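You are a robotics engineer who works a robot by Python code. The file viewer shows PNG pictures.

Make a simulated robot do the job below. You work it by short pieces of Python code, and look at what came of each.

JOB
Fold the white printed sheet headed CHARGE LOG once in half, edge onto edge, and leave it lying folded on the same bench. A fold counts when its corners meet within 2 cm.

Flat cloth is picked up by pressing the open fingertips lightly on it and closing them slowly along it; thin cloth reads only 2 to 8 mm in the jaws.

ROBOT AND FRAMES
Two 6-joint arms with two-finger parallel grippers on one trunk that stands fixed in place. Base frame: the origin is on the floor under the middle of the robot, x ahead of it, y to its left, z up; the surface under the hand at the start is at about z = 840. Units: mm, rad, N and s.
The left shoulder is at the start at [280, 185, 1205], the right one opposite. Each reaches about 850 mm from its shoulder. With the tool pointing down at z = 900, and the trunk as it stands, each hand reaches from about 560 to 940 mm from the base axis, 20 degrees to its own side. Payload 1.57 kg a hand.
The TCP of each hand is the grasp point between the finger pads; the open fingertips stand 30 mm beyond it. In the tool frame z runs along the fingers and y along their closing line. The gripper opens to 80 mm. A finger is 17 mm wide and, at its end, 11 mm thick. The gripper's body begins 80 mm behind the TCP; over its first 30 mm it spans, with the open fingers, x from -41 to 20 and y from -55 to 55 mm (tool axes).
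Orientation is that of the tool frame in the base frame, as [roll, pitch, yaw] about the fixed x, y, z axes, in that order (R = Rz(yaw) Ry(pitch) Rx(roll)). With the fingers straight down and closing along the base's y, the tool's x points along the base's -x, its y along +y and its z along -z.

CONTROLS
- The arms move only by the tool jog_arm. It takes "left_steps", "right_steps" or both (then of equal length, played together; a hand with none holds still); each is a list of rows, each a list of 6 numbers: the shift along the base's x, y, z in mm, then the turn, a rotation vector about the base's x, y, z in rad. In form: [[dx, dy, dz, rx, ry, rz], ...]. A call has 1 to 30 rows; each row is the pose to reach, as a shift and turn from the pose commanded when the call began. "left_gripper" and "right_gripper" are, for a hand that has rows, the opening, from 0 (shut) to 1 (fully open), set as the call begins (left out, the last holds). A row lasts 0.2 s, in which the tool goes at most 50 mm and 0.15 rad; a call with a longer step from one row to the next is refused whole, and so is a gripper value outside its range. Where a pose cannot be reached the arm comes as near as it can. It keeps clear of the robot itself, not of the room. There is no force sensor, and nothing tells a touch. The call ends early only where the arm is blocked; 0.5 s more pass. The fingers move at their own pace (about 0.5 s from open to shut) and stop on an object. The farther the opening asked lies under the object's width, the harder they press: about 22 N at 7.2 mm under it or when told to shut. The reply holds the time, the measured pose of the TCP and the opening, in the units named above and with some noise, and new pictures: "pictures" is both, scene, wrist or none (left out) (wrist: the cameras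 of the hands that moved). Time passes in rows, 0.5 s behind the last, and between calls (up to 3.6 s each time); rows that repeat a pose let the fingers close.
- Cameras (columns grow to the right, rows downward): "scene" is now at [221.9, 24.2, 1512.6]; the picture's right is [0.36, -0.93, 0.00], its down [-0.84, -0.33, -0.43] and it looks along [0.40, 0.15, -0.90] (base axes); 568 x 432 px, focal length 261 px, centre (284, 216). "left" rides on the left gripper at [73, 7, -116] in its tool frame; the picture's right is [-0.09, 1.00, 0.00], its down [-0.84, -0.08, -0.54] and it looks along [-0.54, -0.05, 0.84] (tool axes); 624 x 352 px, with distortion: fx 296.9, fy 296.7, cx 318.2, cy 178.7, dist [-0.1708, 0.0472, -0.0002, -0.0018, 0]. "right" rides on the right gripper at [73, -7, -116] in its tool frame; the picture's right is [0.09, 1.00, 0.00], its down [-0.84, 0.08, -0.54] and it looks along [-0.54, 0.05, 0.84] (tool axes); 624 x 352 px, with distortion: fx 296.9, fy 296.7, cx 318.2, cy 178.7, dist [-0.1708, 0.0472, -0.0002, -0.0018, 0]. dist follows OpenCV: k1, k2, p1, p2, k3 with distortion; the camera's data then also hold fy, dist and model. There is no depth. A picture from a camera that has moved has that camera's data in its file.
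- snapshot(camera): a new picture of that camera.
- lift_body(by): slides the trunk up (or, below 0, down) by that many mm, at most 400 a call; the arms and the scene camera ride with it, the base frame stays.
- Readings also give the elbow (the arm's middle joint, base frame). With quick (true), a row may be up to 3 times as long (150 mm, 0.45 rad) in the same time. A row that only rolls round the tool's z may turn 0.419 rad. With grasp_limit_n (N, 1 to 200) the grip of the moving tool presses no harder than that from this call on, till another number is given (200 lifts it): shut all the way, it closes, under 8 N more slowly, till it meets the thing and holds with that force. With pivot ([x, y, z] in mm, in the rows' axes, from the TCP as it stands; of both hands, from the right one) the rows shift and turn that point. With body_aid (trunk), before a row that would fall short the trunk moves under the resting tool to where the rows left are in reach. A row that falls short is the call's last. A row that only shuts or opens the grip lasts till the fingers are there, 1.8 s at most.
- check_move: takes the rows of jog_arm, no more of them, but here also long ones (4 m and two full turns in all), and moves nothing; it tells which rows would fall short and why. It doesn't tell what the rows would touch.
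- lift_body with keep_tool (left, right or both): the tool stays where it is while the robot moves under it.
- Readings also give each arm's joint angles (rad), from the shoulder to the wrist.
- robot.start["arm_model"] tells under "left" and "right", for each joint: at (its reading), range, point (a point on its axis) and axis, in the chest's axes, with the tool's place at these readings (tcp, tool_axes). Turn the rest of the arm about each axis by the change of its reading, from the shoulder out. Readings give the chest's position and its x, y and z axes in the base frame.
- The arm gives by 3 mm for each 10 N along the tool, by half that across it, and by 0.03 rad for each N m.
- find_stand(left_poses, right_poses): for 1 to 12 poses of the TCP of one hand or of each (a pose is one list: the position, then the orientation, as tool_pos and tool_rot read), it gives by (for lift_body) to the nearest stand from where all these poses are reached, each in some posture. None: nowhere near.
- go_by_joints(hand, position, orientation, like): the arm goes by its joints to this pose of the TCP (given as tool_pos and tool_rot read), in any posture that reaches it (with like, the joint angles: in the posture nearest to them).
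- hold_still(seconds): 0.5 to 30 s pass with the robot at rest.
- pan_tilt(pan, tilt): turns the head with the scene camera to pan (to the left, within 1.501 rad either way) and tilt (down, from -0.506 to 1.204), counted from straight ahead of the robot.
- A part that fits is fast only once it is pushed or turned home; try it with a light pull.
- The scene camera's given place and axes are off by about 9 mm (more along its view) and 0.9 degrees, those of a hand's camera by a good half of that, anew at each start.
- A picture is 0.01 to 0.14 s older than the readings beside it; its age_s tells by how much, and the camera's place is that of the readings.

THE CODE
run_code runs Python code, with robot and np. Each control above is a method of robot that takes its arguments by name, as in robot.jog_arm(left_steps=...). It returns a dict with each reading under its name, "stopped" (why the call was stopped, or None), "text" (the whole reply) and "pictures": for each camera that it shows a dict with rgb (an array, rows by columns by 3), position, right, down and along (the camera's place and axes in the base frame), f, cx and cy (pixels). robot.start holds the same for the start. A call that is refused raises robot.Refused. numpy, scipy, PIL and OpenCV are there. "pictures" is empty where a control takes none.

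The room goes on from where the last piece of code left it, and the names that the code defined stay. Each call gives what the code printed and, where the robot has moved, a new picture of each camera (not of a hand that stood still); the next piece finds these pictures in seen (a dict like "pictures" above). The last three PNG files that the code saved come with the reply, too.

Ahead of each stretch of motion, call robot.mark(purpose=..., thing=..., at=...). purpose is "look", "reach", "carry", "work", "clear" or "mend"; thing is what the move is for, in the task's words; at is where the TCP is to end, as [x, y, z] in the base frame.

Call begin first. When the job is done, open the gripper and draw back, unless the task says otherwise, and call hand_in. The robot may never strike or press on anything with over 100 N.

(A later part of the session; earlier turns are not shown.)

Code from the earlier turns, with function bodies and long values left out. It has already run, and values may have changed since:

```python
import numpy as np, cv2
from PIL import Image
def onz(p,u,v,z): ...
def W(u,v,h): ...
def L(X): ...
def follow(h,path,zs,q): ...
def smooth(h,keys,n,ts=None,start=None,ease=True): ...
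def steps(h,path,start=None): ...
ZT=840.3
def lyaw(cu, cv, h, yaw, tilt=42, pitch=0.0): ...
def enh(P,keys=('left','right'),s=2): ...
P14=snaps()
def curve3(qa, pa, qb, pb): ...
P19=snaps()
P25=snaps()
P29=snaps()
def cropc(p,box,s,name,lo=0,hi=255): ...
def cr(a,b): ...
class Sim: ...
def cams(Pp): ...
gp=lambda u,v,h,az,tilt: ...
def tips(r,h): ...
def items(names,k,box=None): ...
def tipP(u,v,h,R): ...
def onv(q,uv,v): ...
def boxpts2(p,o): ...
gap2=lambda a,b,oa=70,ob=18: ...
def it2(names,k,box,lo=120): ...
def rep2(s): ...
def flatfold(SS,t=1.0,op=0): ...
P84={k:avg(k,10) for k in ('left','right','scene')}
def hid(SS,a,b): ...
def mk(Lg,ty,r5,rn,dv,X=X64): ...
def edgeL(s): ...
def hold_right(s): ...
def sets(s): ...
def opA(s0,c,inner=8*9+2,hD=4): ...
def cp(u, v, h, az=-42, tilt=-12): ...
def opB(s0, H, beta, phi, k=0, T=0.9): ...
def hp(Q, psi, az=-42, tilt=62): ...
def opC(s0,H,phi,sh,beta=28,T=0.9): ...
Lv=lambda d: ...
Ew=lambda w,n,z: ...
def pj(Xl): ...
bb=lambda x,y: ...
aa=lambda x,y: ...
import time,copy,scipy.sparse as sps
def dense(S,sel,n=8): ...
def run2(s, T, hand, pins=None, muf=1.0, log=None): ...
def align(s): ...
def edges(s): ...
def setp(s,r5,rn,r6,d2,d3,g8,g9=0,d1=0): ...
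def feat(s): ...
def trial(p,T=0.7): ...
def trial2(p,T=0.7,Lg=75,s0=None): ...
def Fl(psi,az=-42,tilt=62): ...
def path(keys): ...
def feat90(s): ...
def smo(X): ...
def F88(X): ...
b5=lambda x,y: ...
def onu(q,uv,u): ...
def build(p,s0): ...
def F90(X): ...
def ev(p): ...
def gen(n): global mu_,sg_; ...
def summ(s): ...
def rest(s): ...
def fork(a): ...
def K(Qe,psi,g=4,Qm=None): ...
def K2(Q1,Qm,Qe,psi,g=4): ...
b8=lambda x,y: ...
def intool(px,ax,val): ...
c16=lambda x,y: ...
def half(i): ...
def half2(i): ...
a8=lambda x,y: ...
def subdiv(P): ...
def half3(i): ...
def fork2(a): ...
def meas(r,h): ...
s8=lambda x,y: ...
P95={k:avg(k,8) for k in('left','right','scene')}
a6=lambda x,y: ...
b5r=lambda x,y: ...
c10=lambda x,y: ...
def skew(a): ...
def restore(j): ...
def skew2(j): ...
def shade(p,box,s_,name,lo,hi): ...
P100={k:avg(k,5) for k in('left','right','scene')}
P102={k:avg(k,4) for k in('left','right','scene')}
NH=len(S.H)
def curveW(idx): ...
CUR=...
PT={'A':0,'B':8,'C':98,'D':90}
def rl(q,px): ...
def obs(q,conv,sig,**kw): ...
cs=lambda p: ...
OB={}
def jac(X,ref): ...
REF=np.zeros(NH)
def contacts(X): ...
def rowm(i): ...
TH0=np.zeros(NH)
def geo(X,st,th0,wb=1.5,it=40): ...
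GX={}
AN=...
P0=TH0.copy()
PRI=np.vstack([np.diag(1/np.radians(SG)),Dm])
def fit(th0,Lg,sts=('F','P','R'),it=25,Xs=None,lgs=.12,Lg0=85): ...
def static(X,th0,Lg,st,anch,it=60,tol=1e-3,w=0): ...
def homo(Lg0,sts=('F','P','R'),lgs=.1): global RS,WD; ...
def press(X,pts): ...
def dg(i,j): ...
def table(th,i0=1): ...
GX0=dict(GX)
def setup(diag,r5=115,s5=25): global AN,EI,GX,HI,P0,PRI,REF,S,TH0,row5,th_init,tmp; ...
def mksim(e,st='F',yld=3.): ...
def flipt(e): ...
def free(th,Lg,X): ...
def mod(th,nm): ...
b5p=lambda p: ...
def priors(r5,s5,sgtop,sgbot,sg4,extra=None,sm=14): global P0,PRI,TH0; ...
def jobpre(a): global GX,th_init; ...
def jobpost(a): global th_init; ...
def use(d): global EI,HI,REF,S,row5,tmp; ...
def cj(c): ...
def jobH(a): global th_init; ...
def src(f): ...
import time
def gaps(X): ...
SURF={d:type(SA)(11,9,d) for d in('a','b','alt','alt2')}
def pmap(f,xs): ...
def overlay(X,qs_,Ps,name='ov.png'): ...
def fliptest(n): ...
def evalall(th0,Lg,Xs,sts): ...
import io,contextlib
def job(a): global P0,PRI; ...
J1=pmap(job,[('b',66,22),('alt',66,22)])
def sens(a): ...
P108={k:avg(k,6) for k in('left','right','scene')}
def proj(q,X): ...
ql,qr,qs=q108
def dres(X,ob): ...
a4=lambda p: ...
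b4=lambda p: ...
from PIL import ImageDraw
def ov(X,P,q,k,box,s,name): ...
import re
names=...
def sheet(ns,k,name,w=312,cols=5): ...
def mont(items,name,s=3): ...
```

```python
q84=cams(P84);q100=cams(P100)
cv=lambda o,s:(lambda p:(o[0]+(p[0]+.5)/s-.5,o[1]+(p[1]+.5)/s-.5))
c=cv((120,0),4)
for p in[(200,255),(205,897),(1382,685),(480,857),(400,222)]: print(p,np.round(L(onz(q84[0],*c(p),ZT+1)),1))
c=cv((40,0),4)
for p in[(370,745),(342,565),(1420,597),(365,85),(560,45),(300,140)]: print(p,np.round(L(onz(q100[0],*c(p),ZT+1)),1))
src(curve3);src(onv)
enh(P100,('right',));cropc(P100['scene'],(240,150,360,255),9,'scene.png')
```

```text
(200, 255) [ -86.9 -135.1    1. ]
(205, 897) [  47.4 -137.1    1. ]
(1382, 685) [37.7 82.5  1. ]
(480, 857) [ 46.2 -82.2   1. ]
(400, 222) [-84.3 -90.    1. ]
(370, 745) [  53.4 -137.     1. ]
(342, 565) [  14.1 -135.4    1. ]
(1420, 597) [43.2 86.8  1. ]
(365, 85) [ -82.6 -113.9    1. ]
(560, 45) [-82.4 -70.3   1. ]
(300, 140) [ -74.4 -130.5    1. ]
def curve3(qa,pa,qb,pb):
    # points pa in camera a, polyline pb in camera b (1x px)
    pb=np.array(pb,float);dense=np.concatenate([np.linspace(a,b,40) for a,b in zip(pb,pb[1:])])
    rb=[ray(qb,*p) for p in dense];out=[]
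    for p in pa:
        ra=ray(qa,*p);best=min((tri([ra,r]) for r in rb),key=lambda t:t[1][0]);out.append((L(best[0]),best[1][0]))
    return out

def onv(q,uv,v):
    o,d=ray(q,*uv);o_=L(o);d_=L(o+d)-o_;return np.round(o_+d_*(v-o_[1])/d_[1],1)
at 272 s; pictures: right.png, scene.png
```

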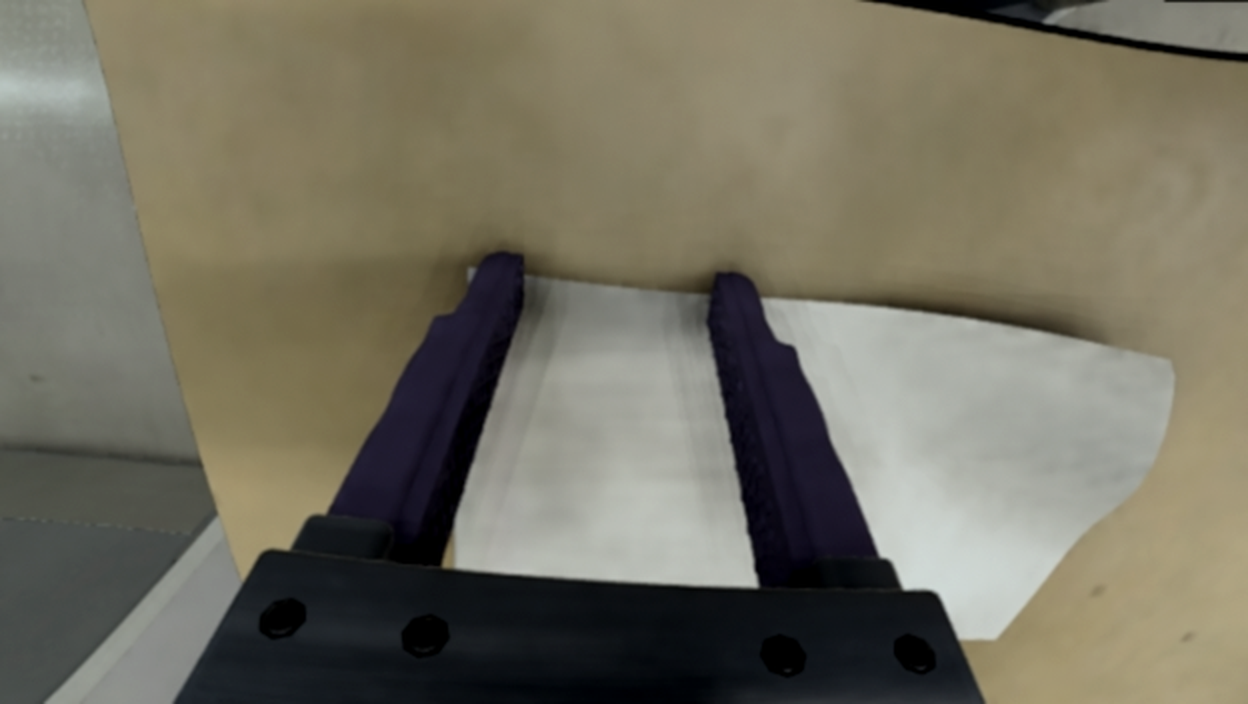

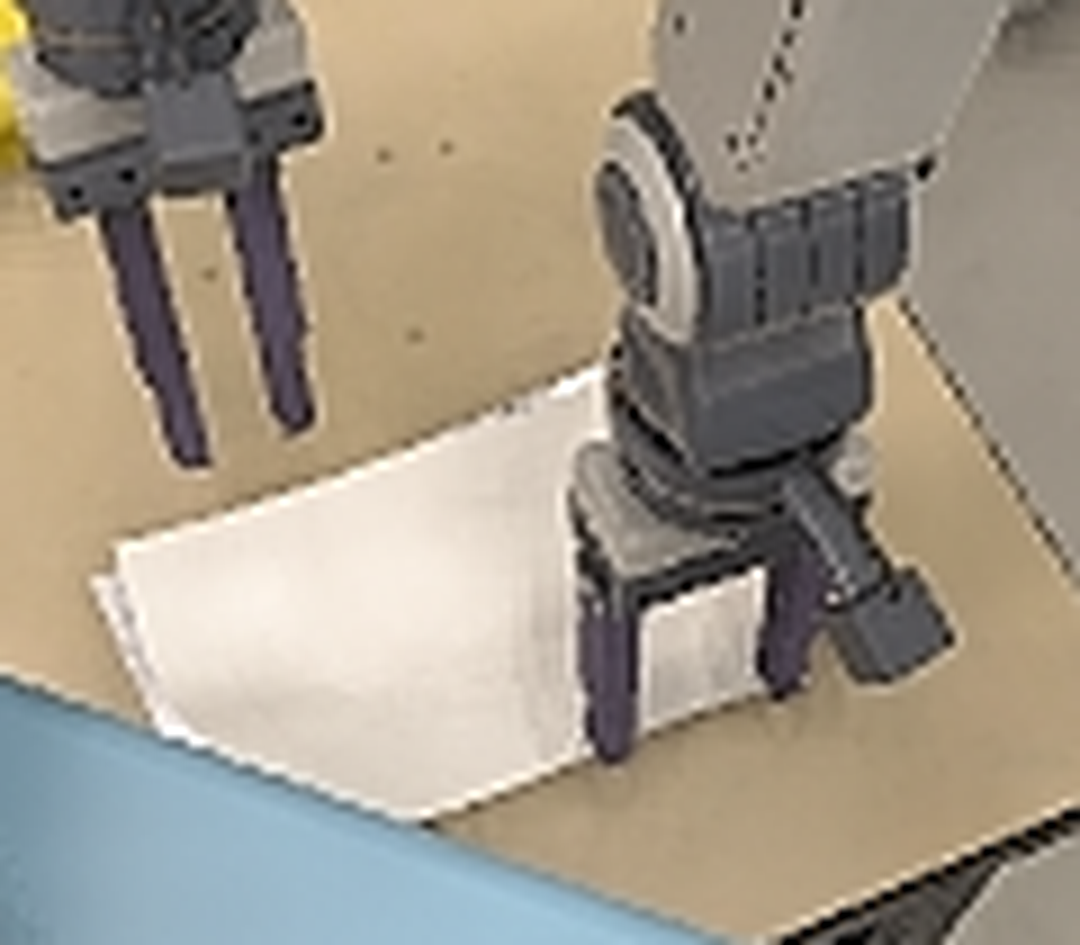

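```python
def bsp(n,ts):
    M=np.zeros((len(ts),n+2))
    for r,t in enumerate(ts):
        i=min(int(t),n-2);a=t-i;M[r,i:i+4]=np.array([(1-a)**3,3*a**3-6*a*a+4,-3*a**3+3*a*a+3*a+1,a**3])/6
    E=np.zeros((n+2,n));E[1:-1]=np.eye(n);E[0,:2]=[2,-1];E[-1,-2:]=[-1,2];return M@E
def curve(ti,tj):
    ti,tj=np.broadcast_arrays(np.atleast_1d(ti),np.atleast_1d(tj));a=bsp(11,ti);b=bsp(9,tj);return (a[:,:,None]*b[:,None,:]).reshape(len(a),99)
CUR0=dict(CUR)
for k in CUR0: print(k,np.nonzero(CUR0[k][0])[0],np.nonzero(CUR0[k][-1])[0],CUR0[k].shape)
t8=np.linspace(0,8,81)
CUR={'tf':curve(10,t8),'bf':curve(0,t8),'tl':curve(np.linspace(4.6,10,110),0),'tr':curve(np.linspace(4.6,10,110),8),'bl':curve(np.linspace(0,5.4,110),0),'br':curve(np.linspace(0,5.4,110),8),'fo':curve(5,t8)}
TS=np.arange(3.5,7.01,.125);SURFW=np.array([curve(t,t8[::2]) for t in TS])
def dres(X,ob):
    r=[];J=[];Y=None;cur={}
    for k,o,d,sg in ob:
        if k in PT:
            a=np.cross(d,[1,0,0]);a/=np.linalg.norm(a);w=np.eye(99)[PT[k]]
            for n in(a,np.cross(d,a)): r.append(n@(X[PT[k]]-o)/sg);J.append(np.outer(w,n).ravel()/sg)
        elif k in('si','fo'):
            if Y is None: Y=SURFW@X;Tn=np.gradient(Y,axis=1)
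            P=Y-o;dp=P-(P@d)[...,None]*d;i=np.argmin((dp*dp).sum(2),1);ar=np.arange(len(TS));n=cr(np.tile(d,(len(TS),1)),Tn[ar,i]);n/=np.linalg.norm(n,axis=1)[:,None]+1e-9;n*=-np.sign(n[:,:1])
            v=(n*P[ar,i]).sum(1);b=int(np.argmax(v));r.append(v[b]/sg);J.append(np.outer(SURFW[b,i[b]],n[b]).ravel()/sg)
        else:
            if k not in cur: cur[k]=CUR[k]@X
            P=cur[k]-o;dp=P-np.outer(P@d,d);i=int(np.argmin((dp*dp).sum(1)));t=P[min(i+2,len(P)-1)]-P[max(i-2,0)];n=np.array([d[1]*t[2]-d[2]*t[1],d[2]*t[0]-d[0]*t[2],d[0]*t[1]-d[1]*t[0]]);n/=np.linalg.norm(n)+1e-9
            r.append(n@P[i]/sg);J.append(np.outer(CUR[k][i],n).ravel()/sg)
    return np.array(r),np.array(J)
setup('b',100,20)
for st in GX0:
    X,e=geo(GX[st],st,TH0,wb=2,it=80);GX0[st]=X
    print(st,len(OB[st]),round(e,2),gaps(X));print(table(jac(X,REF)[0],3))
GU=GX0['U']
for j in (0,4,8): print(np.round(GU.reshape(11,9,3)[:,j]).astype(int).tolist())
def ov(X,P,q,k,box,s,name):
    im=Image.fromarray(P[k]['rgb'].astype(np.uint8)).crop(box);im=im.resize((im.width*s,im.height*s),Image.LANCZOS);d=ImageDraw.Draw(im)
    def ln(M,c): d.line([tuple(a) for a in (proj(q,np.array([W(*x) for x in M@X]))+.5-box[:2])*s],fill=c)
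    for i in range(11):
        if i==0 or i>3: ln(curve(i,t8),(255,0,0) if i>5 else (0,160,0) if i==5 else (0,0,255))
    for j in range(9): ln(curve(np.linspace(5,10,40),j),(255,0,0))
    for j in(0,8): ln(curve(np.linspace(0,5,40),j),(0,0,255))
    im.save(name)
ov(GU,P108,ql,'left',(40,0,380,240),4,'a.png');ov(GU,P108,qr,'right',(230,140,530,300),4,'b.png');ov(GX0['R'],P100,q100[0],'left',(40,0,440,220),4,'c.png')
```

```text
tf [90] [98] (129, 99)
bf [0] [8] (129, 99)
tl [27 36 45] [90] (101, 99)
bl [0] [36 45 54] (81, 99)
tr [44 53 62] [98] (84, 99)
br [8] [44 53 62] (81, 99)
fo [36 45 54] [44 53 62] (80, 99)
F 66 0.66 D-A [-28.  13.  -4.] 31  C-B [ 7. 23. 43.] 49 hmax 60
r3    9    8    5    5    8   11   13   15 |d  -1   2   1   3   3   3   2   2 |c  -1   0  -1  -2  -1  -1  -1
r4    7   14   22   27   32   36   40   45 |d  12  12  11  10   9   8   8   8 |c  -9  -8  -7  -6  -6  -6  -6
r5   96   93   89   87   85   84   83   83 |d   7   6   6   6   6   7   8  19 |c  -4  -4  -4  -4  -4  -5  -6
r6   38   35   31   27   23   19   13   -1 |d   1   1   0   1   1   0  -1 -11 |c  -1   0   0   0   0   1   9
r7   45   37   31   26   23   21   21   27 |d -11  -8  -6  -4  -3  -2  -1  -3 |c   7   6   5   3   2   1   2
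r8   11   21   33   25   22   18   16   16 |d   5  12 -15  -8  -8  -4  -2  -4 |c  -2  -7  13   7   7   3   1
r9    0    0    9    8   12    7    3    0 |d  11  -2  -9  -3 -10  -7  -8 -13 |c  -2 -16  14   3  11   7   4
P 65 0.37 D-A [-41.  17.   1.] 44  C-B [ 7. 32. 24.] 40 hmax 51
r3    0    0    2    4    7   10   13   14 |d  -3   0   1   3   4   4   5   5 |c   1   1  -1  -2  -3  -3  -3
r4    2   10   17   22   26   30   33   36 |d  11  12  10  10   9   9   9   9 |c  -8  -7  -6  -6  -6  -6  -6
r5   84   83   84   84   85   87   89   92 |d  11  11  11  11  11  12  14  19 |c  -7  -7  -7  -7  -7  -8 -10
r6   56   51   45   39   32   25   19   10 |d   3   2   2   2   2   4   6   3 |c  -1  -1  -1   0   0  -1   0
r7   46   40   36   32   27   18   10    7 |d  -6  -4  -4  -6  -9  -5  -1   3 |c   5   3   3   5   9   7   3
r8    5   12   18   22   25   17    9    3 |d   7   4   0  -4 -18 -13  -6   5 |c  -3  -3  -1   2  18  15   9
r9    2    4    1   -2    2    8    5   -3 |d   7  -4  -8 -12  -4 -10  -7   2 |c  -5   0   1  -3  12  18  18
R 72 0.82 D-A [ 4. -6. 12.] 14  C-B [-30.   7.  60.] 67 hmax 72
r3    7    6    5    4    3    3    1    0 |d  -4  -3  -3  -2   1  -1  -2  -2 |c   3   3   3   3   2   1   0
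r4   39   36   32   26   17    5    6    7 |d  -8  -9 -10 -12 -19   1  -1   1 |c   6   7   9  12  15  -1   0
r5  126  135  145  155  170  177  175  174 |d   4   3   3   3  10  -4   1   6 |c  -3  -2  -1   0 -23   5  -1
r6   24   27   28   22    5    3    4   -7 |d   7   4  -5 -14  -8   2  -9 -22 |c  -6  -3   4  17 -20   4  10
r7    7    4    3    6    6  -21  -28  -26 |d  -1  -7  -9  -8 -37 -19 -19 -10 |c  -2  -2   0  17   9  11   8
r8   -6   -6  -19  -30  -25  -27  -18   -8 |d  -7 -28 -24 -29 -23  -6   4  37 |c  -2  12  12  10  11   1  -2
r9   -4  -25  -19  -14   -6    2    4  -10 |d -59 -16 -22 -10   6   7  17  -4 |c  23   6   7   1   3  -1  12
Q 63 0.47 D-A [-24.   9.   2.] 26  C-B [15. 17. 17.] 29 hmax 59
r3    9   10   11   13   14   15   17   17 |d  -1   1   1   1   0   0  -1  -1 |c   0  -1  -1   0   0   0   1
r4   25   28   31   34   38   42   46   51 |d   5   5   5   5   5   6   6   7 |c  -4  -4  -4  -4  -4  -4  -4
r5   90   88   87   85   85   84   85   87 |d   2   3   3   4   5   7   9  10 |c  -1  -2  -2  -3  -4  -5  -6
r6   33   34   34   32   29   23   18   13 |d   5   3   2   0  -2   2   3   0 |c  -3  -2  -1   1   3   0   0
r7   44   42   42   45   44   27   19   16 |d   1   2   4  -3 -23  -9  -4  -3 |c  -1  -2  -3   1  20   8   2
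r8    8    8    4    0    4    7    6    7 |d   2  -1  -9 -17  -6  -4  -1   2 |c  -1   2   1  -3  18   8   1
r9    3    1    0    1   -2    1   -2   -7 |d  -4  -9 -16 -10   0  -5  -5  -6 |c   1   2   1  -1  15  11   7
U 79 1.02 D-A [-22.   9.   2.] 24  C-B [17. 17. 19.] 31 hmax 58
r3   26   21   19   18   18   19   19   18 |d  -8  -5  -3  -2  -1  -1  -2  -2 |c   6   3   2   1   1   1   2
r4   14   23   29   34   38   43   48   53 |d   7   5   5   6   6   6   6   6 |c  -3  -3  -4  -4  -4  -4  -4
r5   82   83   84   83   82   82   81   83 |d   7   6   5   4   4   6   8  21 |c  -5  -4  -3  -3  -3  -4  -5
r6   52   44   38   34   30   25   18    1 |d  -5  -3  -2  -1  -1  -3  -4  -9 |c   3   1   1   1   2   3  13
r7   31   37   43   48   48   45   40   31 |d   6   6   7  -1  -6 -12 -22  -4 |c  -4  -4  -5   0   4   9  21
r8   16   11    4   -5  -10  -12   -4    2 |d   0  -4 -13 -14 -14 -11   4   7 |c   1   4   4   6   6   1  15
r9  -10  -11   -7  -10  -11   -7   -6   -6 |d  -5  -7 -18 -16  -6   6   8  -9 |c   2   0   7   7   2   0  15
[[55, 67, -1], [27, 66, 0], [0, 65, 0], [-28, 65, 3], [-52, 64, 18], [-73, 63, 37], [-56, 63, 58], [-28, 66, 56], [-5, 69, 41], [12, 73, 19], [33, 76, 1]]
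[[57, -42, 2], [29, -42, 1], [1, -43, 0], [-26, -43, 2], [-53, -44, 11], [-68, -45, 35], [-45, -43, 51], [-17, -40, 53], [2, -38, 33], [26, -34, 19], [53, -28, 15]]
[[58, -150, 6], [31, -150, 2], [3, -151, 0], [-25, -151, 0], [-52, -152, 8], [-60, -152, 35], [-32, -149, 39], [-5, -147, 46], [22, -143, 39], [48, -137, 30], [75, -133, 26]]
at 272 s; pictures: a.png, b.png, c.png
```

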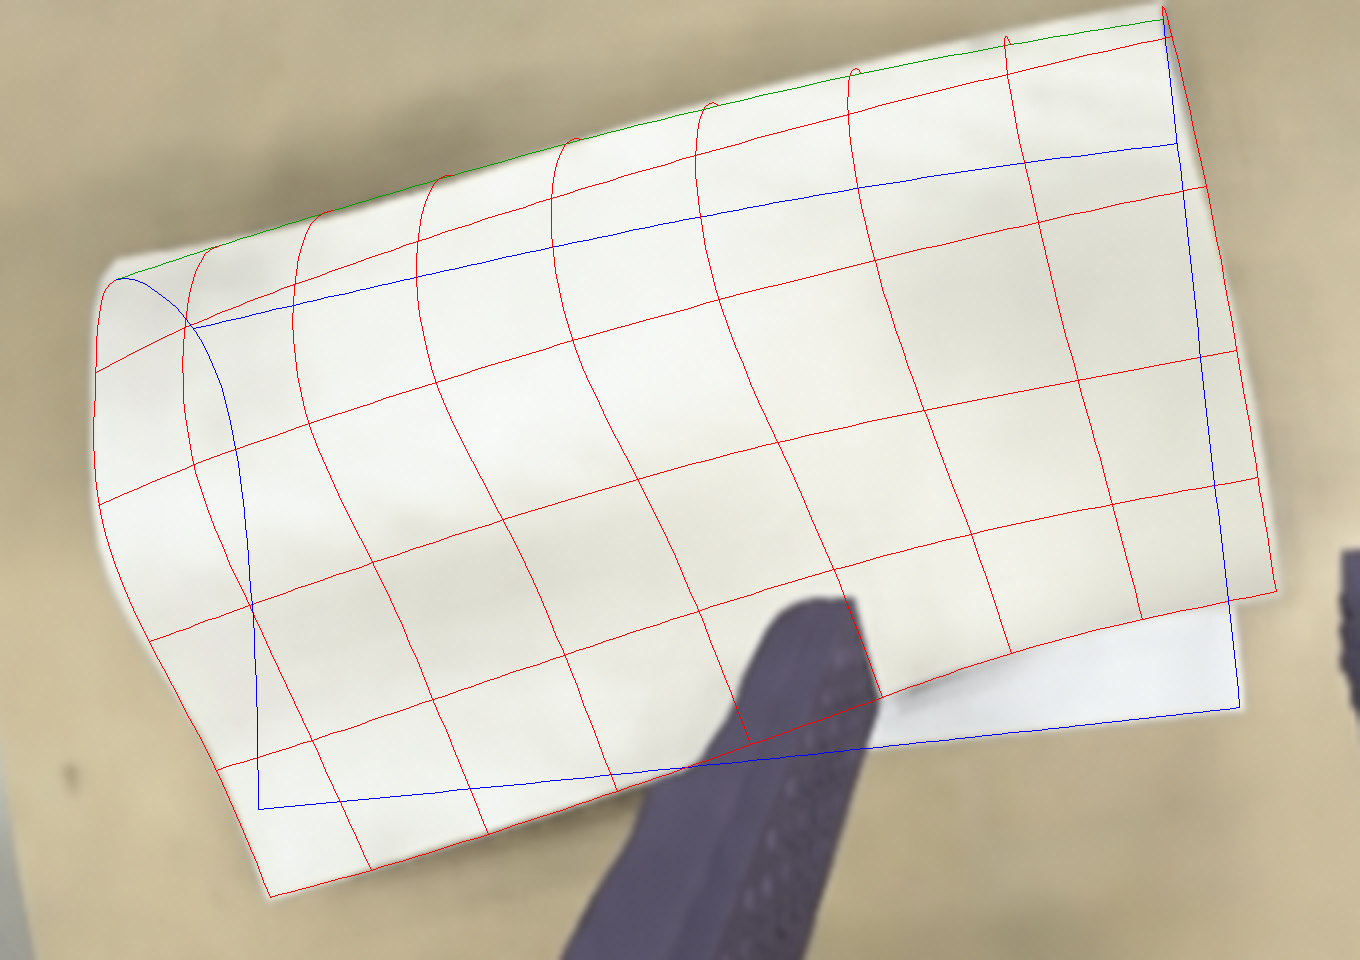

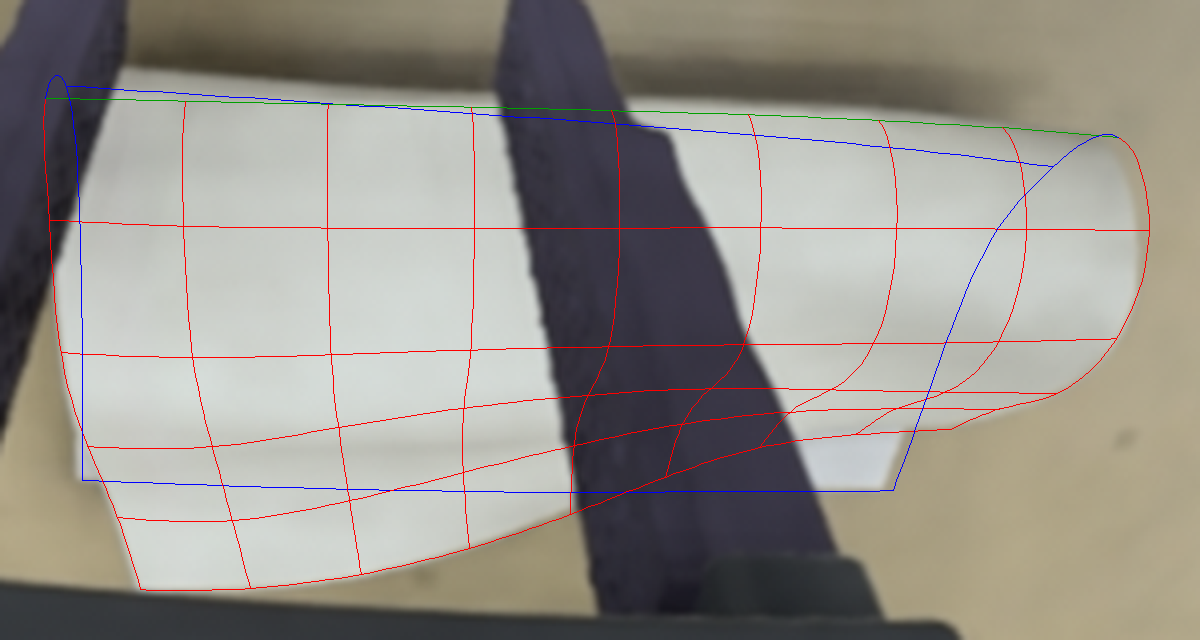

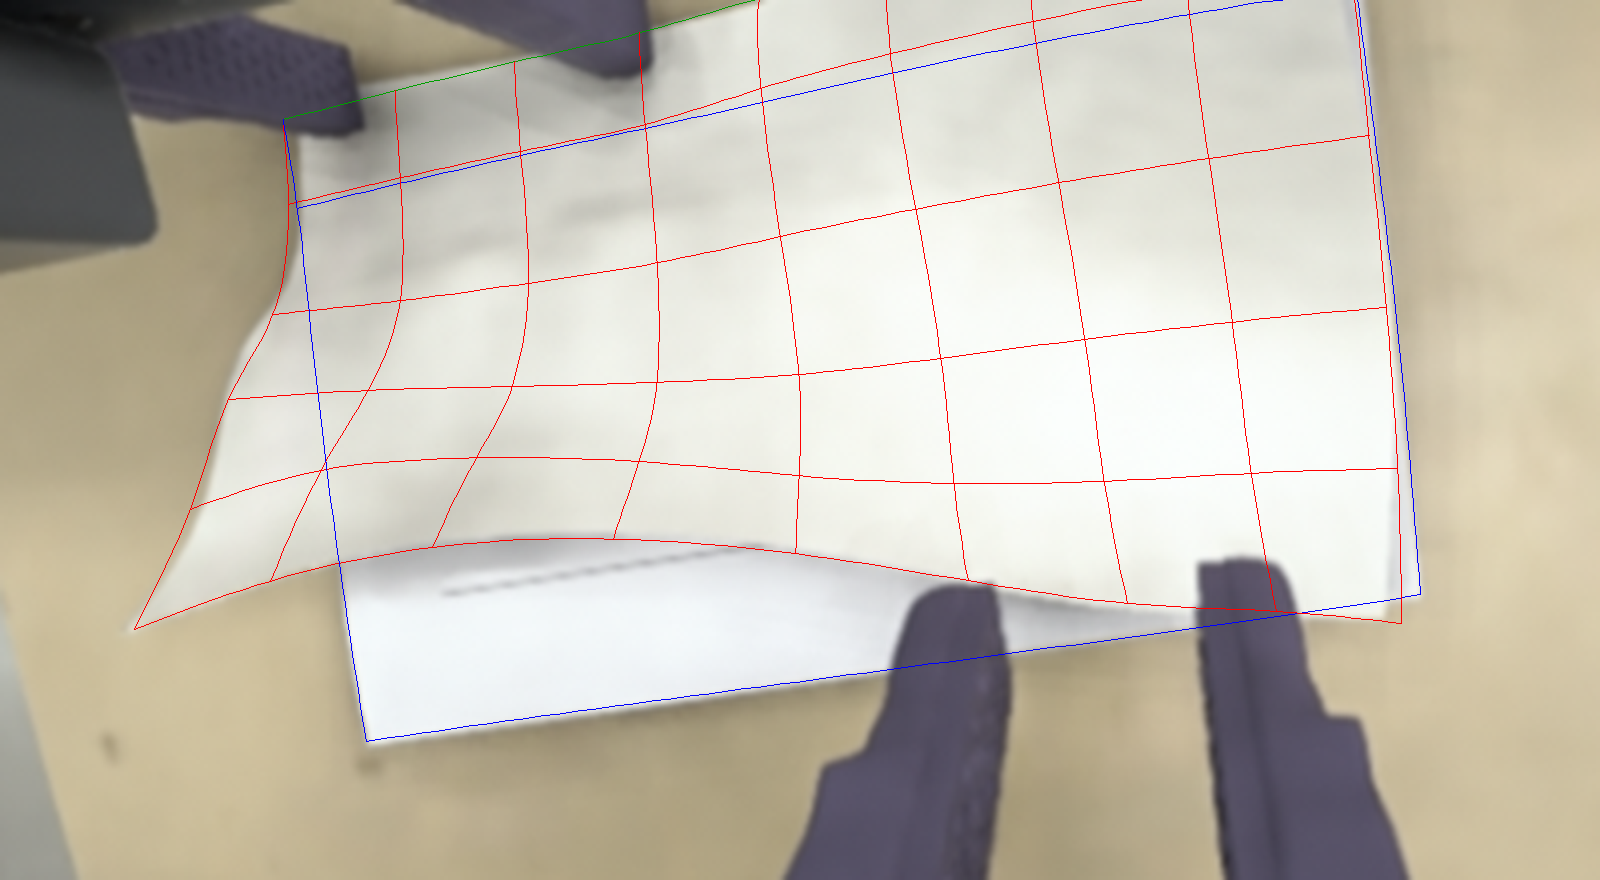

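```python
OB['U']=[o for o in OB['U'] if o[0]!='si']+obs(ql,a4,1.5,si=[(150,254),(300,225),(450,180),(600,132),(800,77),(1000,32),(1130,6)])+obs(qr,b4,1.5,si=[(140,69),(300,81),(480,90),(650,98),(850,108),(1000,122),(1100,140)])+obs(qs,cs,2,si=[(380,660),(500,607),(620,557),(700,522),(850,464),(915,437)])
setup('b',100,20);GU,e=geo(GU,'U',TH0,wb=2,it=80);GX0['U']=GU.copy();print(e,gaps(GU));print(table(jac(GU,REF)[0],3))
AN['U']=([0,8],GU[[0,8],:2].copy())
def job(a):
    global P0,PRI
    diag,Lg0,sgt,r5,s5=a;setup(diag,70,20);priors(r5,s5,sgt,3,6)
    buf=io.StringIO()
    with contextlib.redirect_stdout(buf): th,Lg,Xs=homo(Lg0,('U','R','Q'))
    return str(a)+buf.getvalue().strip().split('\n')[-1]+'\n'+gaps(Xs['U'])+'\n'+table(th,3),(diag,th,Lg,Xs)
t=time.time();J2=pmap(job,[('b',62,22,50,15),('b',70,22,75,4),('a',62,22,50,15),('b',55,15,40,15)]);print(time.time()-t)
for j in J2: print(j[0])
```

```text
0.9571556750990444 D-A [-22.   9.   2.] 24  C-B [18. 17. 18.] 31 hmax 57
r3   19   16   15   15   16   16   16   14 |d  -6  -3  -2  -2  -1  -2  -2  -3 |c   4   2   1   1   1   2   2
r4   18   25   31   37   42   48   54   61 |d   7   6   6   7   7   7   7   6 |c  -4  -4  -4  -5  -5  -5  -4
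r5   88   87   86   84   82   80   79   80 |d   6   5   4   4   4   5   7  15 |c  -4  -3  -3  -2  -3  -4  -5
r6   42   37   34   31   28   23   17    4 |d  -2  -1   0   0  -1  -3  -3  -4 |c   1   0   0   1   2   3   8
r7   37   40   44   49   49   46   40   28 |d   3   5   7  -1  -7 -12 -21  -5 |c  -2  -4  -5   1   5   9  19
r8   13   10    4   -5  -10  -11   -4    2 |d   1  -4 -13 -14 -14 -11   4   8 |c   0   4   4   6   6   2  13
r9   -8   -9   -6   -9  -10   -6   -5   -6 |d  -6  -8 -19 -15  -6   5   6  -7 |c   2   0   7   7   2   1  14
47.268524408340454
('b', 62, 22, 50, 15)cost 2026 rms [np.float64(2.47), np.float64(1.79), np.float64(3.58)] Lg 58.2
D-A [-23.   9.   0.] 25  C-B [17. 17. 21.] 32 hmax 55
r3   15   14   12   11    9    7    5    4 |d  -4  -4  -4  -5  -6  -6  -6  -7 |c   1   1   2   2   2   2   3
r4   -3   -3   -2    1    5   10   15   20 |d  -4  -4  -4  -3  -2  -3  -2  -2 |c   2   1   1   1   1   1   1
r5    8   10   13   17   22   27   31   35 |d -19 -21 -10  -7 -15  -2   2 -12 |c  10   3   2   5   9   3  -1
r6   -2   -5   -4    0    4    3   -4   -9 |d -39  -7   0  -7  -6 -16 -24 -28 |c  17   1   0   5  11  11   2
r7    9   14   20   25   26   27   22   22 |d  -2   5  -1 -17 -28 -42 -22 -24 |c  19   0   0   9   9  19   3
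r8    1   -5  -10  -16  -20  -18  -20  -21 |d  -5   3 -28 -48 -34 -21 -22  13 |c  25   0   3  13   2  21   8
r9  -10  -10  -11  -13   -8    1    8    6 |d   4 -36 -66 -26  -3  -5  -1 -11 |c  27   2   9  13  -6  16  14
('b', 70, 22, 75, 4)cost 1488 rms [np.float64(2.69), np.float64(1.77), np.float64(0.68)] Lg 71.8
D-A [-22.  10.   0.] 24  C-B [16. 18. 24.] 34 hmax 56
r3   14   15   18   19   17   15   12   10 |d  -1   0   0  -6  -8  -8  -7  -6 |c   0  -1   1   3   3   3   2
r4   10    3   -4   -1    9   19   27   33 |d  -5  -4  -3   0  -1  -3   0  -1 |c   2   1   0   0   1   1   0
r5   61   63   64   65   66   66   68   69 |d  12   1   6   1 -19  21  15 -41 |c  -2  -3  -2   6  16  -3 -10
r6    9    0   -9  -12  -10  -16  -35  -47 |d -14   0   3  -2  20 -28 -52  12 |c   2   0  -1   2  22   9  -3
r7   41   44   47   45   37   34   43   46 |d   3   5  -5  -7 -57 -26   9 -38 |c   1   1   3   9  25   7   2
r8   -3   -5  -12  -17  -16  -19  -25  -25 |d   7 -14 -25 -62 -23  -3 -23  30 |c   0   4   9  11  23  11   3
r9  -21  -21  -16  -15  -16  -11   -4   -4 |d -19 -17 -62 -27   0  -9  21  -3 |c   0  -1  11  13  18   9   8
('a', 62, 22, 50, 15)cost 5683 rms [np.float64(6.35), np.float64(3.79), np.float64(1.89)] Lg 55.2
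D-A [-22.  13.   0.] 26  C-B [22. 20. 10.] 31 hmax 59
r3   -6   -6   -5   -5   -5   -5   -3   -2 |d  -3  -3  -4  -2   0  -4  -3  -2 |c   1   1   0   1  -1   2   1
r4   31   30   29   29   31   33   35   35 |d  -1  -2  -2  -4  -3  -3  -4  -2 |c   0   0   1   1   0   2   1
r5   39   37   32   26   18   11    6    2 |d  -3 -13 -28 -15 -10  -6 -26  -8 |c   5   5  10   2  16  11  -1
r6   58   58   60   64   49   27  -10  -46 |d -12   8 -14 -52  13   2  35  35 |c   6   2  11  -9  13  -2 -18
r7   57   62   45   11  -27  -46  -53  -46 |d -11 -25  41  35 -12  22  -3  13 |c  11 -15 -12 -29   8  -2  -5
r8    2  -18  -40  -45  -31  -16    2   17 |d  23  27  17  46   9 -15   5 -24 |c  -6 -36 -22 -22   9   6  11
r9  -34  -42  -36  -37  -33  -31  -31  -26 |d  27  43   2  31  34   8  -8 -16 |c -18 -29 -26 -18   9   7  22
('b', 55, 15, 40, 15)cost 6023 rms [np.float64(7.26), np.float64(2.73), np.float64(1.68)] Lg 72.2
D-A [-31.  13.  -0.] 34  C-B [10. 22. 23.] 34 hmax 59
r3   11    9    8    7    5    3    1    0 |d  -5  -4  -4  -5  -8  -8  -8  -5 |c   1   1   1   3   3   3   1
r4   12   14   18   22   28   32   34   34 |d  -2  -3  -3  -2  -2  -4  -3  -1 |c   1   1   0   1   1   1   1
r5   23   23   24   26   31   38   47   54 |d -32 -28 -20 -12  -7  24  34  13 |c  11   8   7   6   8  -9 -12
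r6   20   26   33   40   45   44   39   38 |d -25 -12   4   0  25  21   4 -43 |c   8   3   4   7  13  -5 -11
r7   21   24   30   31   21    4  -13  -20 |d -10  18  -5  -1 -19 -27 -43  -8 |c   9  -3   6  17  25   5  -6
r8  -11  -19  -28  -32  -28  -15   -9   -6 |d   9 -24  -8 -28 -13 -31   0  12 |c  16   0  10  16  16   1  -5
r9  -22  -24  -25  -31  -31  -21   -8   -6 |d -38  -5 -54 -16  -4  28   8  20 |c  22  -1  20  18   8 -11  -3
at 272 s; pictures: none, as the robot has not moved
```

```python
MB=[J1[0][1],J2[0][1],J2[1][1]]
def diagline(c):  # hinges on the line through (10,c)
    return [dg(i,j) for i in range(5,10) for j in range(8) if i+j==9+c]
def sens(a):
    diag,th,Lg,Xs=a;setup(diag,70,20);out=[]
    X0=static(Xs['U'],th,Lg,'U',AN['U'],it=200)[0];out.append('base          '+gaps(X0))
    pr=np.clip(np.linspace(-.3,1.2,8),0,1)
    def tr(name,*ch):
        X=X0
        for f in(.33,.66,1):
            t2=th.copy()
            for i,p in ch: t2[i]+=f*np.radians(p)
            X=static(X,t2,Lg,'U',AN['U'],it=200)[0]
        out.append('%-14s'%name+gaps(X))
    for c in(1,2,3,4,5,6):
        tr('dg%d +40'%c,(diagline(c),40))
    tr('dg2 +70',(diagline(2),70));tr('dg3 +70',(diagline(3),70));tr('dg4 +70',(diagline(4),70))
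    tr('dg2 +20',(diagline(2),20));tr('dg3 +20',(diagline(3),20))
    tr('dg2+40 r4',(diagline(2),40),(rowm(4),30));tr('dg3+40 r4',(diagline(3),40),(rowm(4),30));tr('dg3+40 r4L',(diagline(3),40),(rowm(4),40*pr[::-1]))
    tr('dg2+40 r7-',(diagline(2),40),(rowm(7),-30))
    return '\n'.join(out),None
R_=pmap(sens,MB)
for r in R_: print(r[0]);print()
```

```text
base          D-A [-22.  10.   1.] 24  C-B [14. 17. 24.] 33 hmax 55
dg1 +40       D-A [-13.  20.   7.] 25  C-B [31. 28. 14.] 44 hmax 58
dg2 +40       D-A [-20.  20.   1.] 28  C-B [27. 26.  6.] 38 hmax 59
dg3 +40       D-A [-21.  16.   2.] 26  C-B [17. 23. -2.] 28 hmax 57
dg4 +40       D-A [-13.  13.   1.] 18  C-B [23. 21. 13.] 33 hmax 54
dg5 +40       D-A [-21.   9.   0.] 23  C-B [ 7. 22.  6.] 24 hmax 54
dg6 +40       D-A [-22.  10.   1.] 24  C-B [ 3. 21.  4.] 22 hmax 55
dg2 +70       D-A [ 8. 28. -0.] 29  C-B [49. 35.  3.] 60 hmax 49
dg3 +70       D-A [-20.  17.   2.] 27  C-B [16. 24. -3.] 29 hmax 54
dg4 +70       D-A [-7. 14.  1.] 16  C-B [23. 23. -1.] 33 hmax 52
dg2 +20       D-A [-18.  16.   0.] 24  C-B [26. 24. 24.] 43 hmax 57
dg3 +20       D-A [-22.  13.   2.] 26  C-B [17. 20. 11.] 29 hmax 56
dg2+40 r4     D-A [19. 18. -0.] 26  C-B [46. 21.  9.] 51 hmax 47
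dg3+40 r4     D-A [-1. 11.  1.] 11  C-B [26. 16. -3.] 31 hmax 54
dg3+40 r4L    D-A [-2. 10.  1.] 10  C-B [24. 15.  2.] 29 hmax 55
dg2+40 r7-    D-A [29. 30. -0.] 41  C-B [62. 35. 17.] 73 hmax 49

base          D-A [-23.   9.   0.] 24  C-B [17. 17. 21.] 32 hmax 55
dg1 +40       D-A [-33.  16.   7.] 37  C-B [13. 26.  9.] 31 hmax 58
dg2 +40       D-A [-19.  20.   2.] 28  C-B [31. 27. -4.] 41 hmax 60
dg3 +40       D-A [-17.  16.   0.] 24  C-B [24. 24. -5.] 35 hmax 57
dg4 +40       D-A [-17.  13.   0.] 21  C-B [22. 25. -1.] 33 hmax 56
dg5 +40       D-A [-22.   9.  -0.] 23  C-B [ 6. 22. -2.] 22 hmax 55
dg6 +40       D-A [-23.   9.  -0.] 25  C-B [ 2. 22.  0.] 23 hmax 55
dg2 +70       D-A [-7. 23.  0.] 24  C-B [41. 30. -5.] 51 hmax 56
dg3 +70       D-A [-10.  15.  -0.] 18  C-B [25. 29. -5.] 39 hmax 52
dg4 +70       D-A [-13.  12.  -0.] 17  C-B [17. 31. -5.] 36 hmax 53
dg2 +20       D-A [-24.  13.   0.] 27  C-B [20. 20. 11.] 31 hmax 57
dg3 +20       D-A [-21.  13.   0.] 25  C-B [22. 21.  9.] 32 hmax 56
dg2+40 r4     D-A [13. 13. -0.] 19  C-B [44. 16. -5.] 47 hmax 54
dg3+40 r4     D-A [16.  9. -0.] 19  C-B [39. 13. -5.] 42 hmax 53
dg3+40 r4L    D-A [11. 10. -0.] 15  C-B [34. 14. -5.] 37 hmax 53
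dg2+40 r7-    D-A [-5. 18.  0.] 18  C-B [33. 22. -5.] 40 hmax 56

base          D-A [-22.  10.   0.] 24  C-B [16. 18. 24.] 34 hmax 56
dg1 +40       D-A [-23.  20.   8.] 32  C-B [23. 30.  7.] 38 hmax 60
dg2 +40       D-A [-26.  17.   1.] 31  C-B [19. 24.  4.] 31 hmax 59
dg3 +40       D-A [-27.  10.  -0.] 28  C-B [13. 24.  2.] 27 hmax 58
dg4 +40       D-A [-25.   8.   0.] 26  C-B [ 1. 20. -3.] 20 hmax 56
dg5 +40       D-A [-18.  12.   1.] 22  C-B [10. 21. -5.] 23 hmax 54
dg6 +40       D-A [-22.  10.   0.] 24  C-B [ 3. 23.  3.] 23 hmax 56
dg2 +70       D-A [-32.  20.   1.] 38  C-B [16. 27. -5.] 32 hmax 59
dg3 +70       D-A [-26.  11.  -0.] 28  C-B [12. 29. -5.] 32 hmax 56
dg4 +70       D-A [-22.   7.   8.] 24  C-B [-8. 32. -1.] 33 hmax 57
dg2 +20       D-A [-23.  14.   0.] 27  C-B [19. 22. 19.] 34 hmax 57
dg3 +20       D-A [-20.  14.   1.] 24  C-B [21. 22. 16.] 34 hmax 56
dg2+40 r4     D-A [-7. 14.  0.] 16  C-B [26. 19. -4.] 33 hmax 57
dg3+40 r4     D-A [-2. 12.  1.] 12  C-B [28. 18. -3.] 33 hmax 55
dg3+40 r4L    D-A [-5. 10.  1.] 11  C-B [24. 16.  8.] 30 hmax 55
dg2+40 r7-    D-A [-7. 19.  1.] 20  C-B [30. 26. 20.] 44 hmax 50
at 272 s; pictures: none, as the robot has not moved
```

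```python
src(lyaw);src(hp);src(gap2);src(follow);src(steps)
RL=np.array([[0.729,0.685,0],[-0.685,0.729,0],[0,0,1]]);RL=np.array([L(W(0,0,0)+e) for e in np.eye(3)]).T
def tipF(p): return L(p[0]+30*p[1][:,2]),RL@p[1]
print(np.round(tipF(gp(0,0,6.6,0,40))[0],1),np.round(tipF(gp(0,0,6.6,0,40))[1],2))
def mkS(diag):
    S_=SURF[diag];bs=[(a/6,b/6,1-a/6-b/6) for a in range(7) for b in range(7-a)];M={}
    for tt in S_.T:
        for w in bs: M[tuple(np.round(np.array(w)@S_.X0[tt,:2],1))]=(tt,w)
    SW=np.zeros((len(M),S_.n))
    for i,(tt,w) in enumerate(M.values()): SW[i,tt]=w
    return SW
SWD=mkS('b');SWDs=sps.csr_matrix(SWD);lay=(SWD@SURF['b'].I>5)*1;print(SWD.shape)
def run3(s,T,hands,muf=1.0,cap=None,rec=None):
    S=s.S;dt=s.dt;m=S.m[0];N=int(T/dt);hs=np.array([8.5,5.5,30.]);rr=1.5;HS=[]
    for path,ops in hands:
        tf=[tipF(p) for p in path];ops=np.broadcast_to(ops,len(path)).astype(float)
        if len(path)==1: tf=tf*2;ops=np.r_[ops,ops]
        HS.append((np.array([t[0] for t in tf]),np.array([t[1] for t in tf]),ops))
    def hh(H,a):
        K=len(H[0])-1;x=min(a*K,K-1e-9);i=int(x);f=x-i
        return H[0][i]*(1-f)+H[0][i+1]*f,H[1][i]*(1-f)+H[1][i+1]*f,H[2][i]*(1-f)+H[2][i+1]*f
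    if not hasattr(s,'mx'): s.mx=np.full(NH,-9.);s.mn=np.full(NH,9.)
    for it in range(N):
        X,V=s.X,s.V
        e=X[S.E[:,1]]-X[S.E[:,0]];l=np.sqrt((e*e).sum(1));e/=l[:,None]
        dv=((V[S.E[:,1]]-V[S.E[:,0]])*e).sum(1)
        F=S.SE@(e*(s.ks*(l-S.l0)+m*150*dv)[:,None])
        th,G=S.ang(X)
        if s.prev is not None: th=th+2*np.pi*np.round((s.prev-th)/(2*np.pi))
        s.prev=th;s.mx=np.maximum(s.mx,th);s.mn=np.minimum(s.mn,th)
        if s.yld is not None:
            t2=np.clip(s.th0,th-s.yld,th+s.yld)
            s.th0=t2 if cap is None else np.clip(t2,np.minimum(-cap,s.th0),np.maximum(cap,s.th0))
        F-=S.SH@(G*(s.k*(th-s.th0))[None,:,None]).reshape(-1,3)
        F[:,2]-=9810*m
        V=(V+dt*F/m)*(1-s.damp*dt)
        if it%8==0: s.pairs()
        fs=[];YY=SWDs@X if HS else None
        for H in HS:
            t0,F0,o0=hh(H,it/N);t1,F1,o1=hh(H,(it+1)/N);Y=(YY-t0)@F0
            near=np.nonzero((np.abs(Y[:,0])<10.5)&(Y[:,2]<2)&(np.abs(Y[:,1])<o0/2+13))[0]
            if not len(near): continue
            Yn=Y[near]
            for sg in(-1,1):
                c=np.array([0,sg*(o0/2+5.5),-30]);p=Yn-c;q=np.abs(p)-(hs-rr);qp=np.maximum(q,0);nq=np.sqrt((qp*qp).sum(1));sd=nq+np.minimum(q.max(1),0)-rr-.6
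                ks=np.nonzero(sd<.4)[0]
                if not len(ks): continue
                key=(p[ks,0]>0)*1+2*(Yn[ks,2]>-7)+4*lay[near[ks]]
                for kk in set(key):
                    c_=ks[key==kk];k=c_[np.argmin(sd[c_])]
                    n=qp[k]/nq[k]*np.sign(p[k]) if nq[k]>1e-6 else np.eye(3)[np.argmax(q[k])]*np.sign(p[k])
                    vf=((t1+F1@(Yn[k]+[0,sg*(o1-o0)/2,0]))-(t0+F0@Yn[k]))/dt
                    w=SWD[near[k]];ix=np.nonzero(w)[0];fs.append([ix,w[ix],F0@n,sd[k],vf,np.zeros(3)])
        Wm,nn=s.C;lam=np.zeros((len(Wm),3));lf=np.zeros_like(V)
        if len(Wm): gp_=((Wm@X)*nn).sum(1)-s.t;wi=.5/(Wm*Wm).sum(1)
        for k in range(3 if fs else 2):
            for f in fs:
                ix,w,n,g,vf,lm=f;vr=w@V[ix]-vf+n*(g/dt if g>0 else .05*g/dt);p=lm-vr/(w@w);pn=p@n;pt=p-pn*n;pn=max(pn,0)
                pt*=min(1,muf*pn/(np.sqrt(pt@pt)+1e-9));p=pn*n+pt;V[ix]+=w[:,None]*(p-lm);f[5]=p
            if len(Wm):
                vr=Wm@V+nn*np.where(gp_>0,gp_/dt,.03*gp_/dt)[:,None];p=lam-vr*wi[:,None];pn=(p*nn).sum(1);pt=p-pn[:,None]*nn;pn=np.maximum(pn,0)
                pt*=np.minimum(1,s.mup*pn/(np.sqrt((pt*pt).sum(1))+1e-9))[:,None];p=pn[:,None]*nn+pt;V+=Wm.T@(p-lam);lam=p
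            p=lf-V;p[:,2]-=X[:,2]/dt;p[:,2]=np.maximum(p[:,2],0)
            p[:,:2]*=np.minimum(1,s.mu*p[:,2]/(np.hypot(p[:,0],p[:,1])+1e-9))[:,None];V+=p-lf;lf=p
        s.V=V;s.X=X+dt*V
        if rec is not None and (it+1)%(N//rec[1])==0: rec[0].append((s.X.copy(),[hh(H,(it+1)/N) for H in HS]))
    return s
def newsim(mod,yld=110,mu=.6,mup=.4):
    diag,th,Lg,Xs=mod;X=Xs['U'].copy();X[:,2]=np.maximum(X[:,2],0)
    s=Sim(SURF[diag],X,Lg,'l',mu=mu,mup=mup,yld=np.radians(yld),t=1.0,damp=10);s.th0=th.copy();s.prev=REF.copy();return s
def draw(rec,name,cols=4,sc=1.7):
    w,h=int(230*sc),int(400*sc);R=(len(rec)+cols-1)//cols;I=Image.new('RGB',(w*cols,h*R),'white');d=ImageDraw.Draw(I)
    for n,(X,hs_) in enumerate(rec):
        ox,oy=(n%cols)*w,(n//cols)*h;G=X.reshape(11,9,3)
        tp=lambda p:(ox+(p[0]+110)*sc,oy+(110-p[1])*sc);sd=lambda p:(ox+(p[0]+110)*sc,oy+(390-p[2])*sc)
        for i in range(11): d.line([tp(p) for p in G[i]],fill='blue' if i<5 else 'green' if i==5 else 'red')
        for j in range(9): d.line([tp(p) for p in G[:6,j]],fill='blue');d.line([tp(p) for p in G[5:,j]],fill='red')
        for j,c in((0,'red'),(4,'gray'),(8,'blue')):
            d.line([sd(p) for p in G[:,j]],fill=c)
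            for p in G[:,j]: x,y=sd(p);d.ellipse([x-2,y-2,x+2,y+2],fill=c)
        for t,F,o in hs_:
            for sg in(-1,1):
                cs_=np.array([t+F@[a,sg*(o/2+b),c] for a,b,c in[(-8.5,0,0),(8.5,0,0),(8.5,11,0),(-8.5,11,0),(-8.5,0,0),(-8.5,0,-45),(8.5,0,-45),(8.5,0,0),(8.5,11,0),(8.5,11,-45)]])
                d.line([tp(p) for p in cs_],fill='purple');d.line([sd(p) for p in cs_],fill='purple')
        d.text((ox+3,oy+3),gaps(X),fill='black')
    I.save(name)
t=time.time();s=run3(newsim(MB[2]),1.0,[]);print(gaps(s.X),time.time()-t)
```

```text
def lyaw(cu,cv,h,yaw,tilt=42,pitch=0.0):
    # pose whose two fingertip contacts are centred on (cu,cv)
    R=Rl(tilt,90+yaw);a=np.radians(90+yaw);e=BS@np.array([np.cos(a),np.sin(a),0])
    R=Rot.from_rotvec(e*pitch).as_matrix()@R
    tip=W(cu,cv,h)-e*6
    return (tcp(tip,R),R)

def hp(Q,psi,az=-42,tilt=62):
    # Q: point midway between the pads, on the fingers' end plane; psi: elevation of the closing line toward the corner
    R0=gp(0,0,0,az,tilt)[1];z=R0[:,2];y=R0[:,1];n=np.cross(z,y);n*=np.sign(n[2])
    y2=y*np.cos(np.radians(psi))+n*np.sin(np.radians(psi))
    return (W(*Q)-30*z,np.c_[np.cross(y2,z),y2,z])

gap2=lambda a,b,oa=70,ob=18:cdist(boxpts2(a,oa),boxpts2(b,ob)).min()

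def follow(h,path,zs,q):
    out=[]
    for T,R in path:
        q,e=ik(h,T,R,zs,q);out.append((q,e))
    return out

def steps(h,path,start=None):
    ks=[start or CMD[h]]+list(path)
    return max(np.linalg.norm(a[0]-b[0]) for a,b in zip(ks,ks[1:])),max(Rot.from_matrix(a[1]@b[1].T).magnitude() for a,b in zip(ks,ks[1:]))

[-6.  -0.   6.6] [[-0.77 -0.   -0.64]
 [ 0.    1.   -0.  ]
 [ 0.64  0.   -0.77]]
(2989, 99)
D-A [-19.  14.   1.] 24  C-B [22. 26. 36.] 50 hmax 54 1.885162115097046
at 272 s; pictures: none, as the robot has not moved
```

```python
import copy
def settle(n):
    s=run3(newsim(MB[n]),2.0,[]);return gaps(s.X),s.X
SET=pmap(settle,[0,1,2]);print([x[0] for x in SET])
def start(n,yld=110,mu=.6,mup=.4):
    s=newsim(MB[n],yld,mu,mup);s.X=SET[n][1].copy();return s
def seg(a,b,n=8): return [a]+smooth('left',[b],n,start=a,ease=False)
def poly(ks,n=24): return [ks[0]]+smooth('left',ks[1:],n,start=ks[0],ease=False)
def L4a(a):
    n,yld,cap,hend=a;s=start(n,yld);rec=[];pin=gp(10,-143,8.5,-90,55)
    run3(s,.3,[(seg(gp(10,-160,20,-90,55),pin),20)])
    ks=[gp(-85,38,50,0,20),gp(-65,38,42,0,20),gp(-42,38,32,0,20),gp(-32,38,20,0,20),gp(-32,38,hend+2.2,0,20)]
    run3(s,1.6,[([pin],20),(poly(ks),24)],cap=cap,rec=(rec,6))
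    mx=table(s.mx,3)
    run3(s,.6,[([pin],20),(seg(ks[-1],gp(-45,38,75,0,20)),24)],cap=cap,rec=(rec,1))
    run3(s,.3,[(seg(pin,gp(10,-175,25,-90,55)),20)],cap=cap);run3(s,1.2,[],cap=cap,rec=(rec,1))
    return str(a)+gaps(s.X)+'\n'+table(s.th0-MB[n][1],3),rec
t=time.time();R_=pmap(L4a,[(0,110,None,1),(1,110,None,1)]);print(time.time()-t)
for r in R_: print(r[0])
draw(R_[0][1],'a.png')
```

```text
['D-A [-12.  15.  -0.] 20  C-B [25. 33. 60.] 73 hmax 63', 'D-A [-17.  13.   0.] 22  C-B [25. 26. 43.] 56 hmax 54', 'D-A [-19.  14.   1.] 24  C-B [22. 26. 36.] 50 hmax 54']
11.07544755935669
(0, 110, None, 1)D-A [37.  2. -0.] 37  C-B [33. 23. 74.] 84 hmax 77
r3    0    0    0    0    0    0    0    0 |d   0   0   0   0   0   0   0   0 |c   0   0   0   0   0   0   0
r4   61   64   58   20    0    0    0    0 |d   0   0   0   0   0   0   0   0 |c   0   0   0   0   0   0   0
r5    0    0    0    0    0    0    0    0 |d   0   0   0   0   0   0   0   0 |c   0   0   0   0   0   0   0
r6    0    0    0    0    0    0    0    0 |d   0   0   0   0   0   0   0   0 |c   0   0   0   0   0   0   0
r7    0    0    0    0    0    0    0    0 |d   0   0   0   0   0   0   0   0 |c   0   0   0   0   0   0   0
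r8    0    0    0    0    0    0    0    0 |d   0   0   0   0   0   0   0   0 |c   0   0   0   0   0   0   0
r9    0    0    0    0    0    0    0    0 |d   0   0   0   0   0   0   0   0 |c   0   0   0   0   0   0   0
(1, 110, None, 1)D-A [42.  5. -0.] 42  C-B [44. 22. 61.] 79 hmax 67
r3    0    0    0    0    0    0    0    0 |d   0   0   0   0   0   0   0   0 |c   0   0   0   0   0   0   0
r4   69   73   62   24    0    0    0    0 |d   0   0   0   0   0   0   0   0 |c   0   0   0   0   0   0   0
r5    0    0    0    0    0    0    0    0 |d   0   0   0   0   0   0   0   0 |c   0   0   0   0   0   0   0
r6    0    0    0    0    0    0    0    0 |d   0   0   0   0   0   0   0   0 |c   0   0   0   0   0   0   0
r7    0    0    0    0    0    0    0    0 |d   0   0   0   0   0   0   0   0 |c   0   0   0   0   0   0   0
r8    0    0    0    0    0    0    0    0 |d   0   0   0   0   0   0   0   0 |c   0   0   0   0   0   0   0
r9    0    0    0    0    0    0    0    0 |d   0   0   0   0   0   0   0   0 |c   0   0   0   0   0   0   0
at 272 s; pictures: a.png
```

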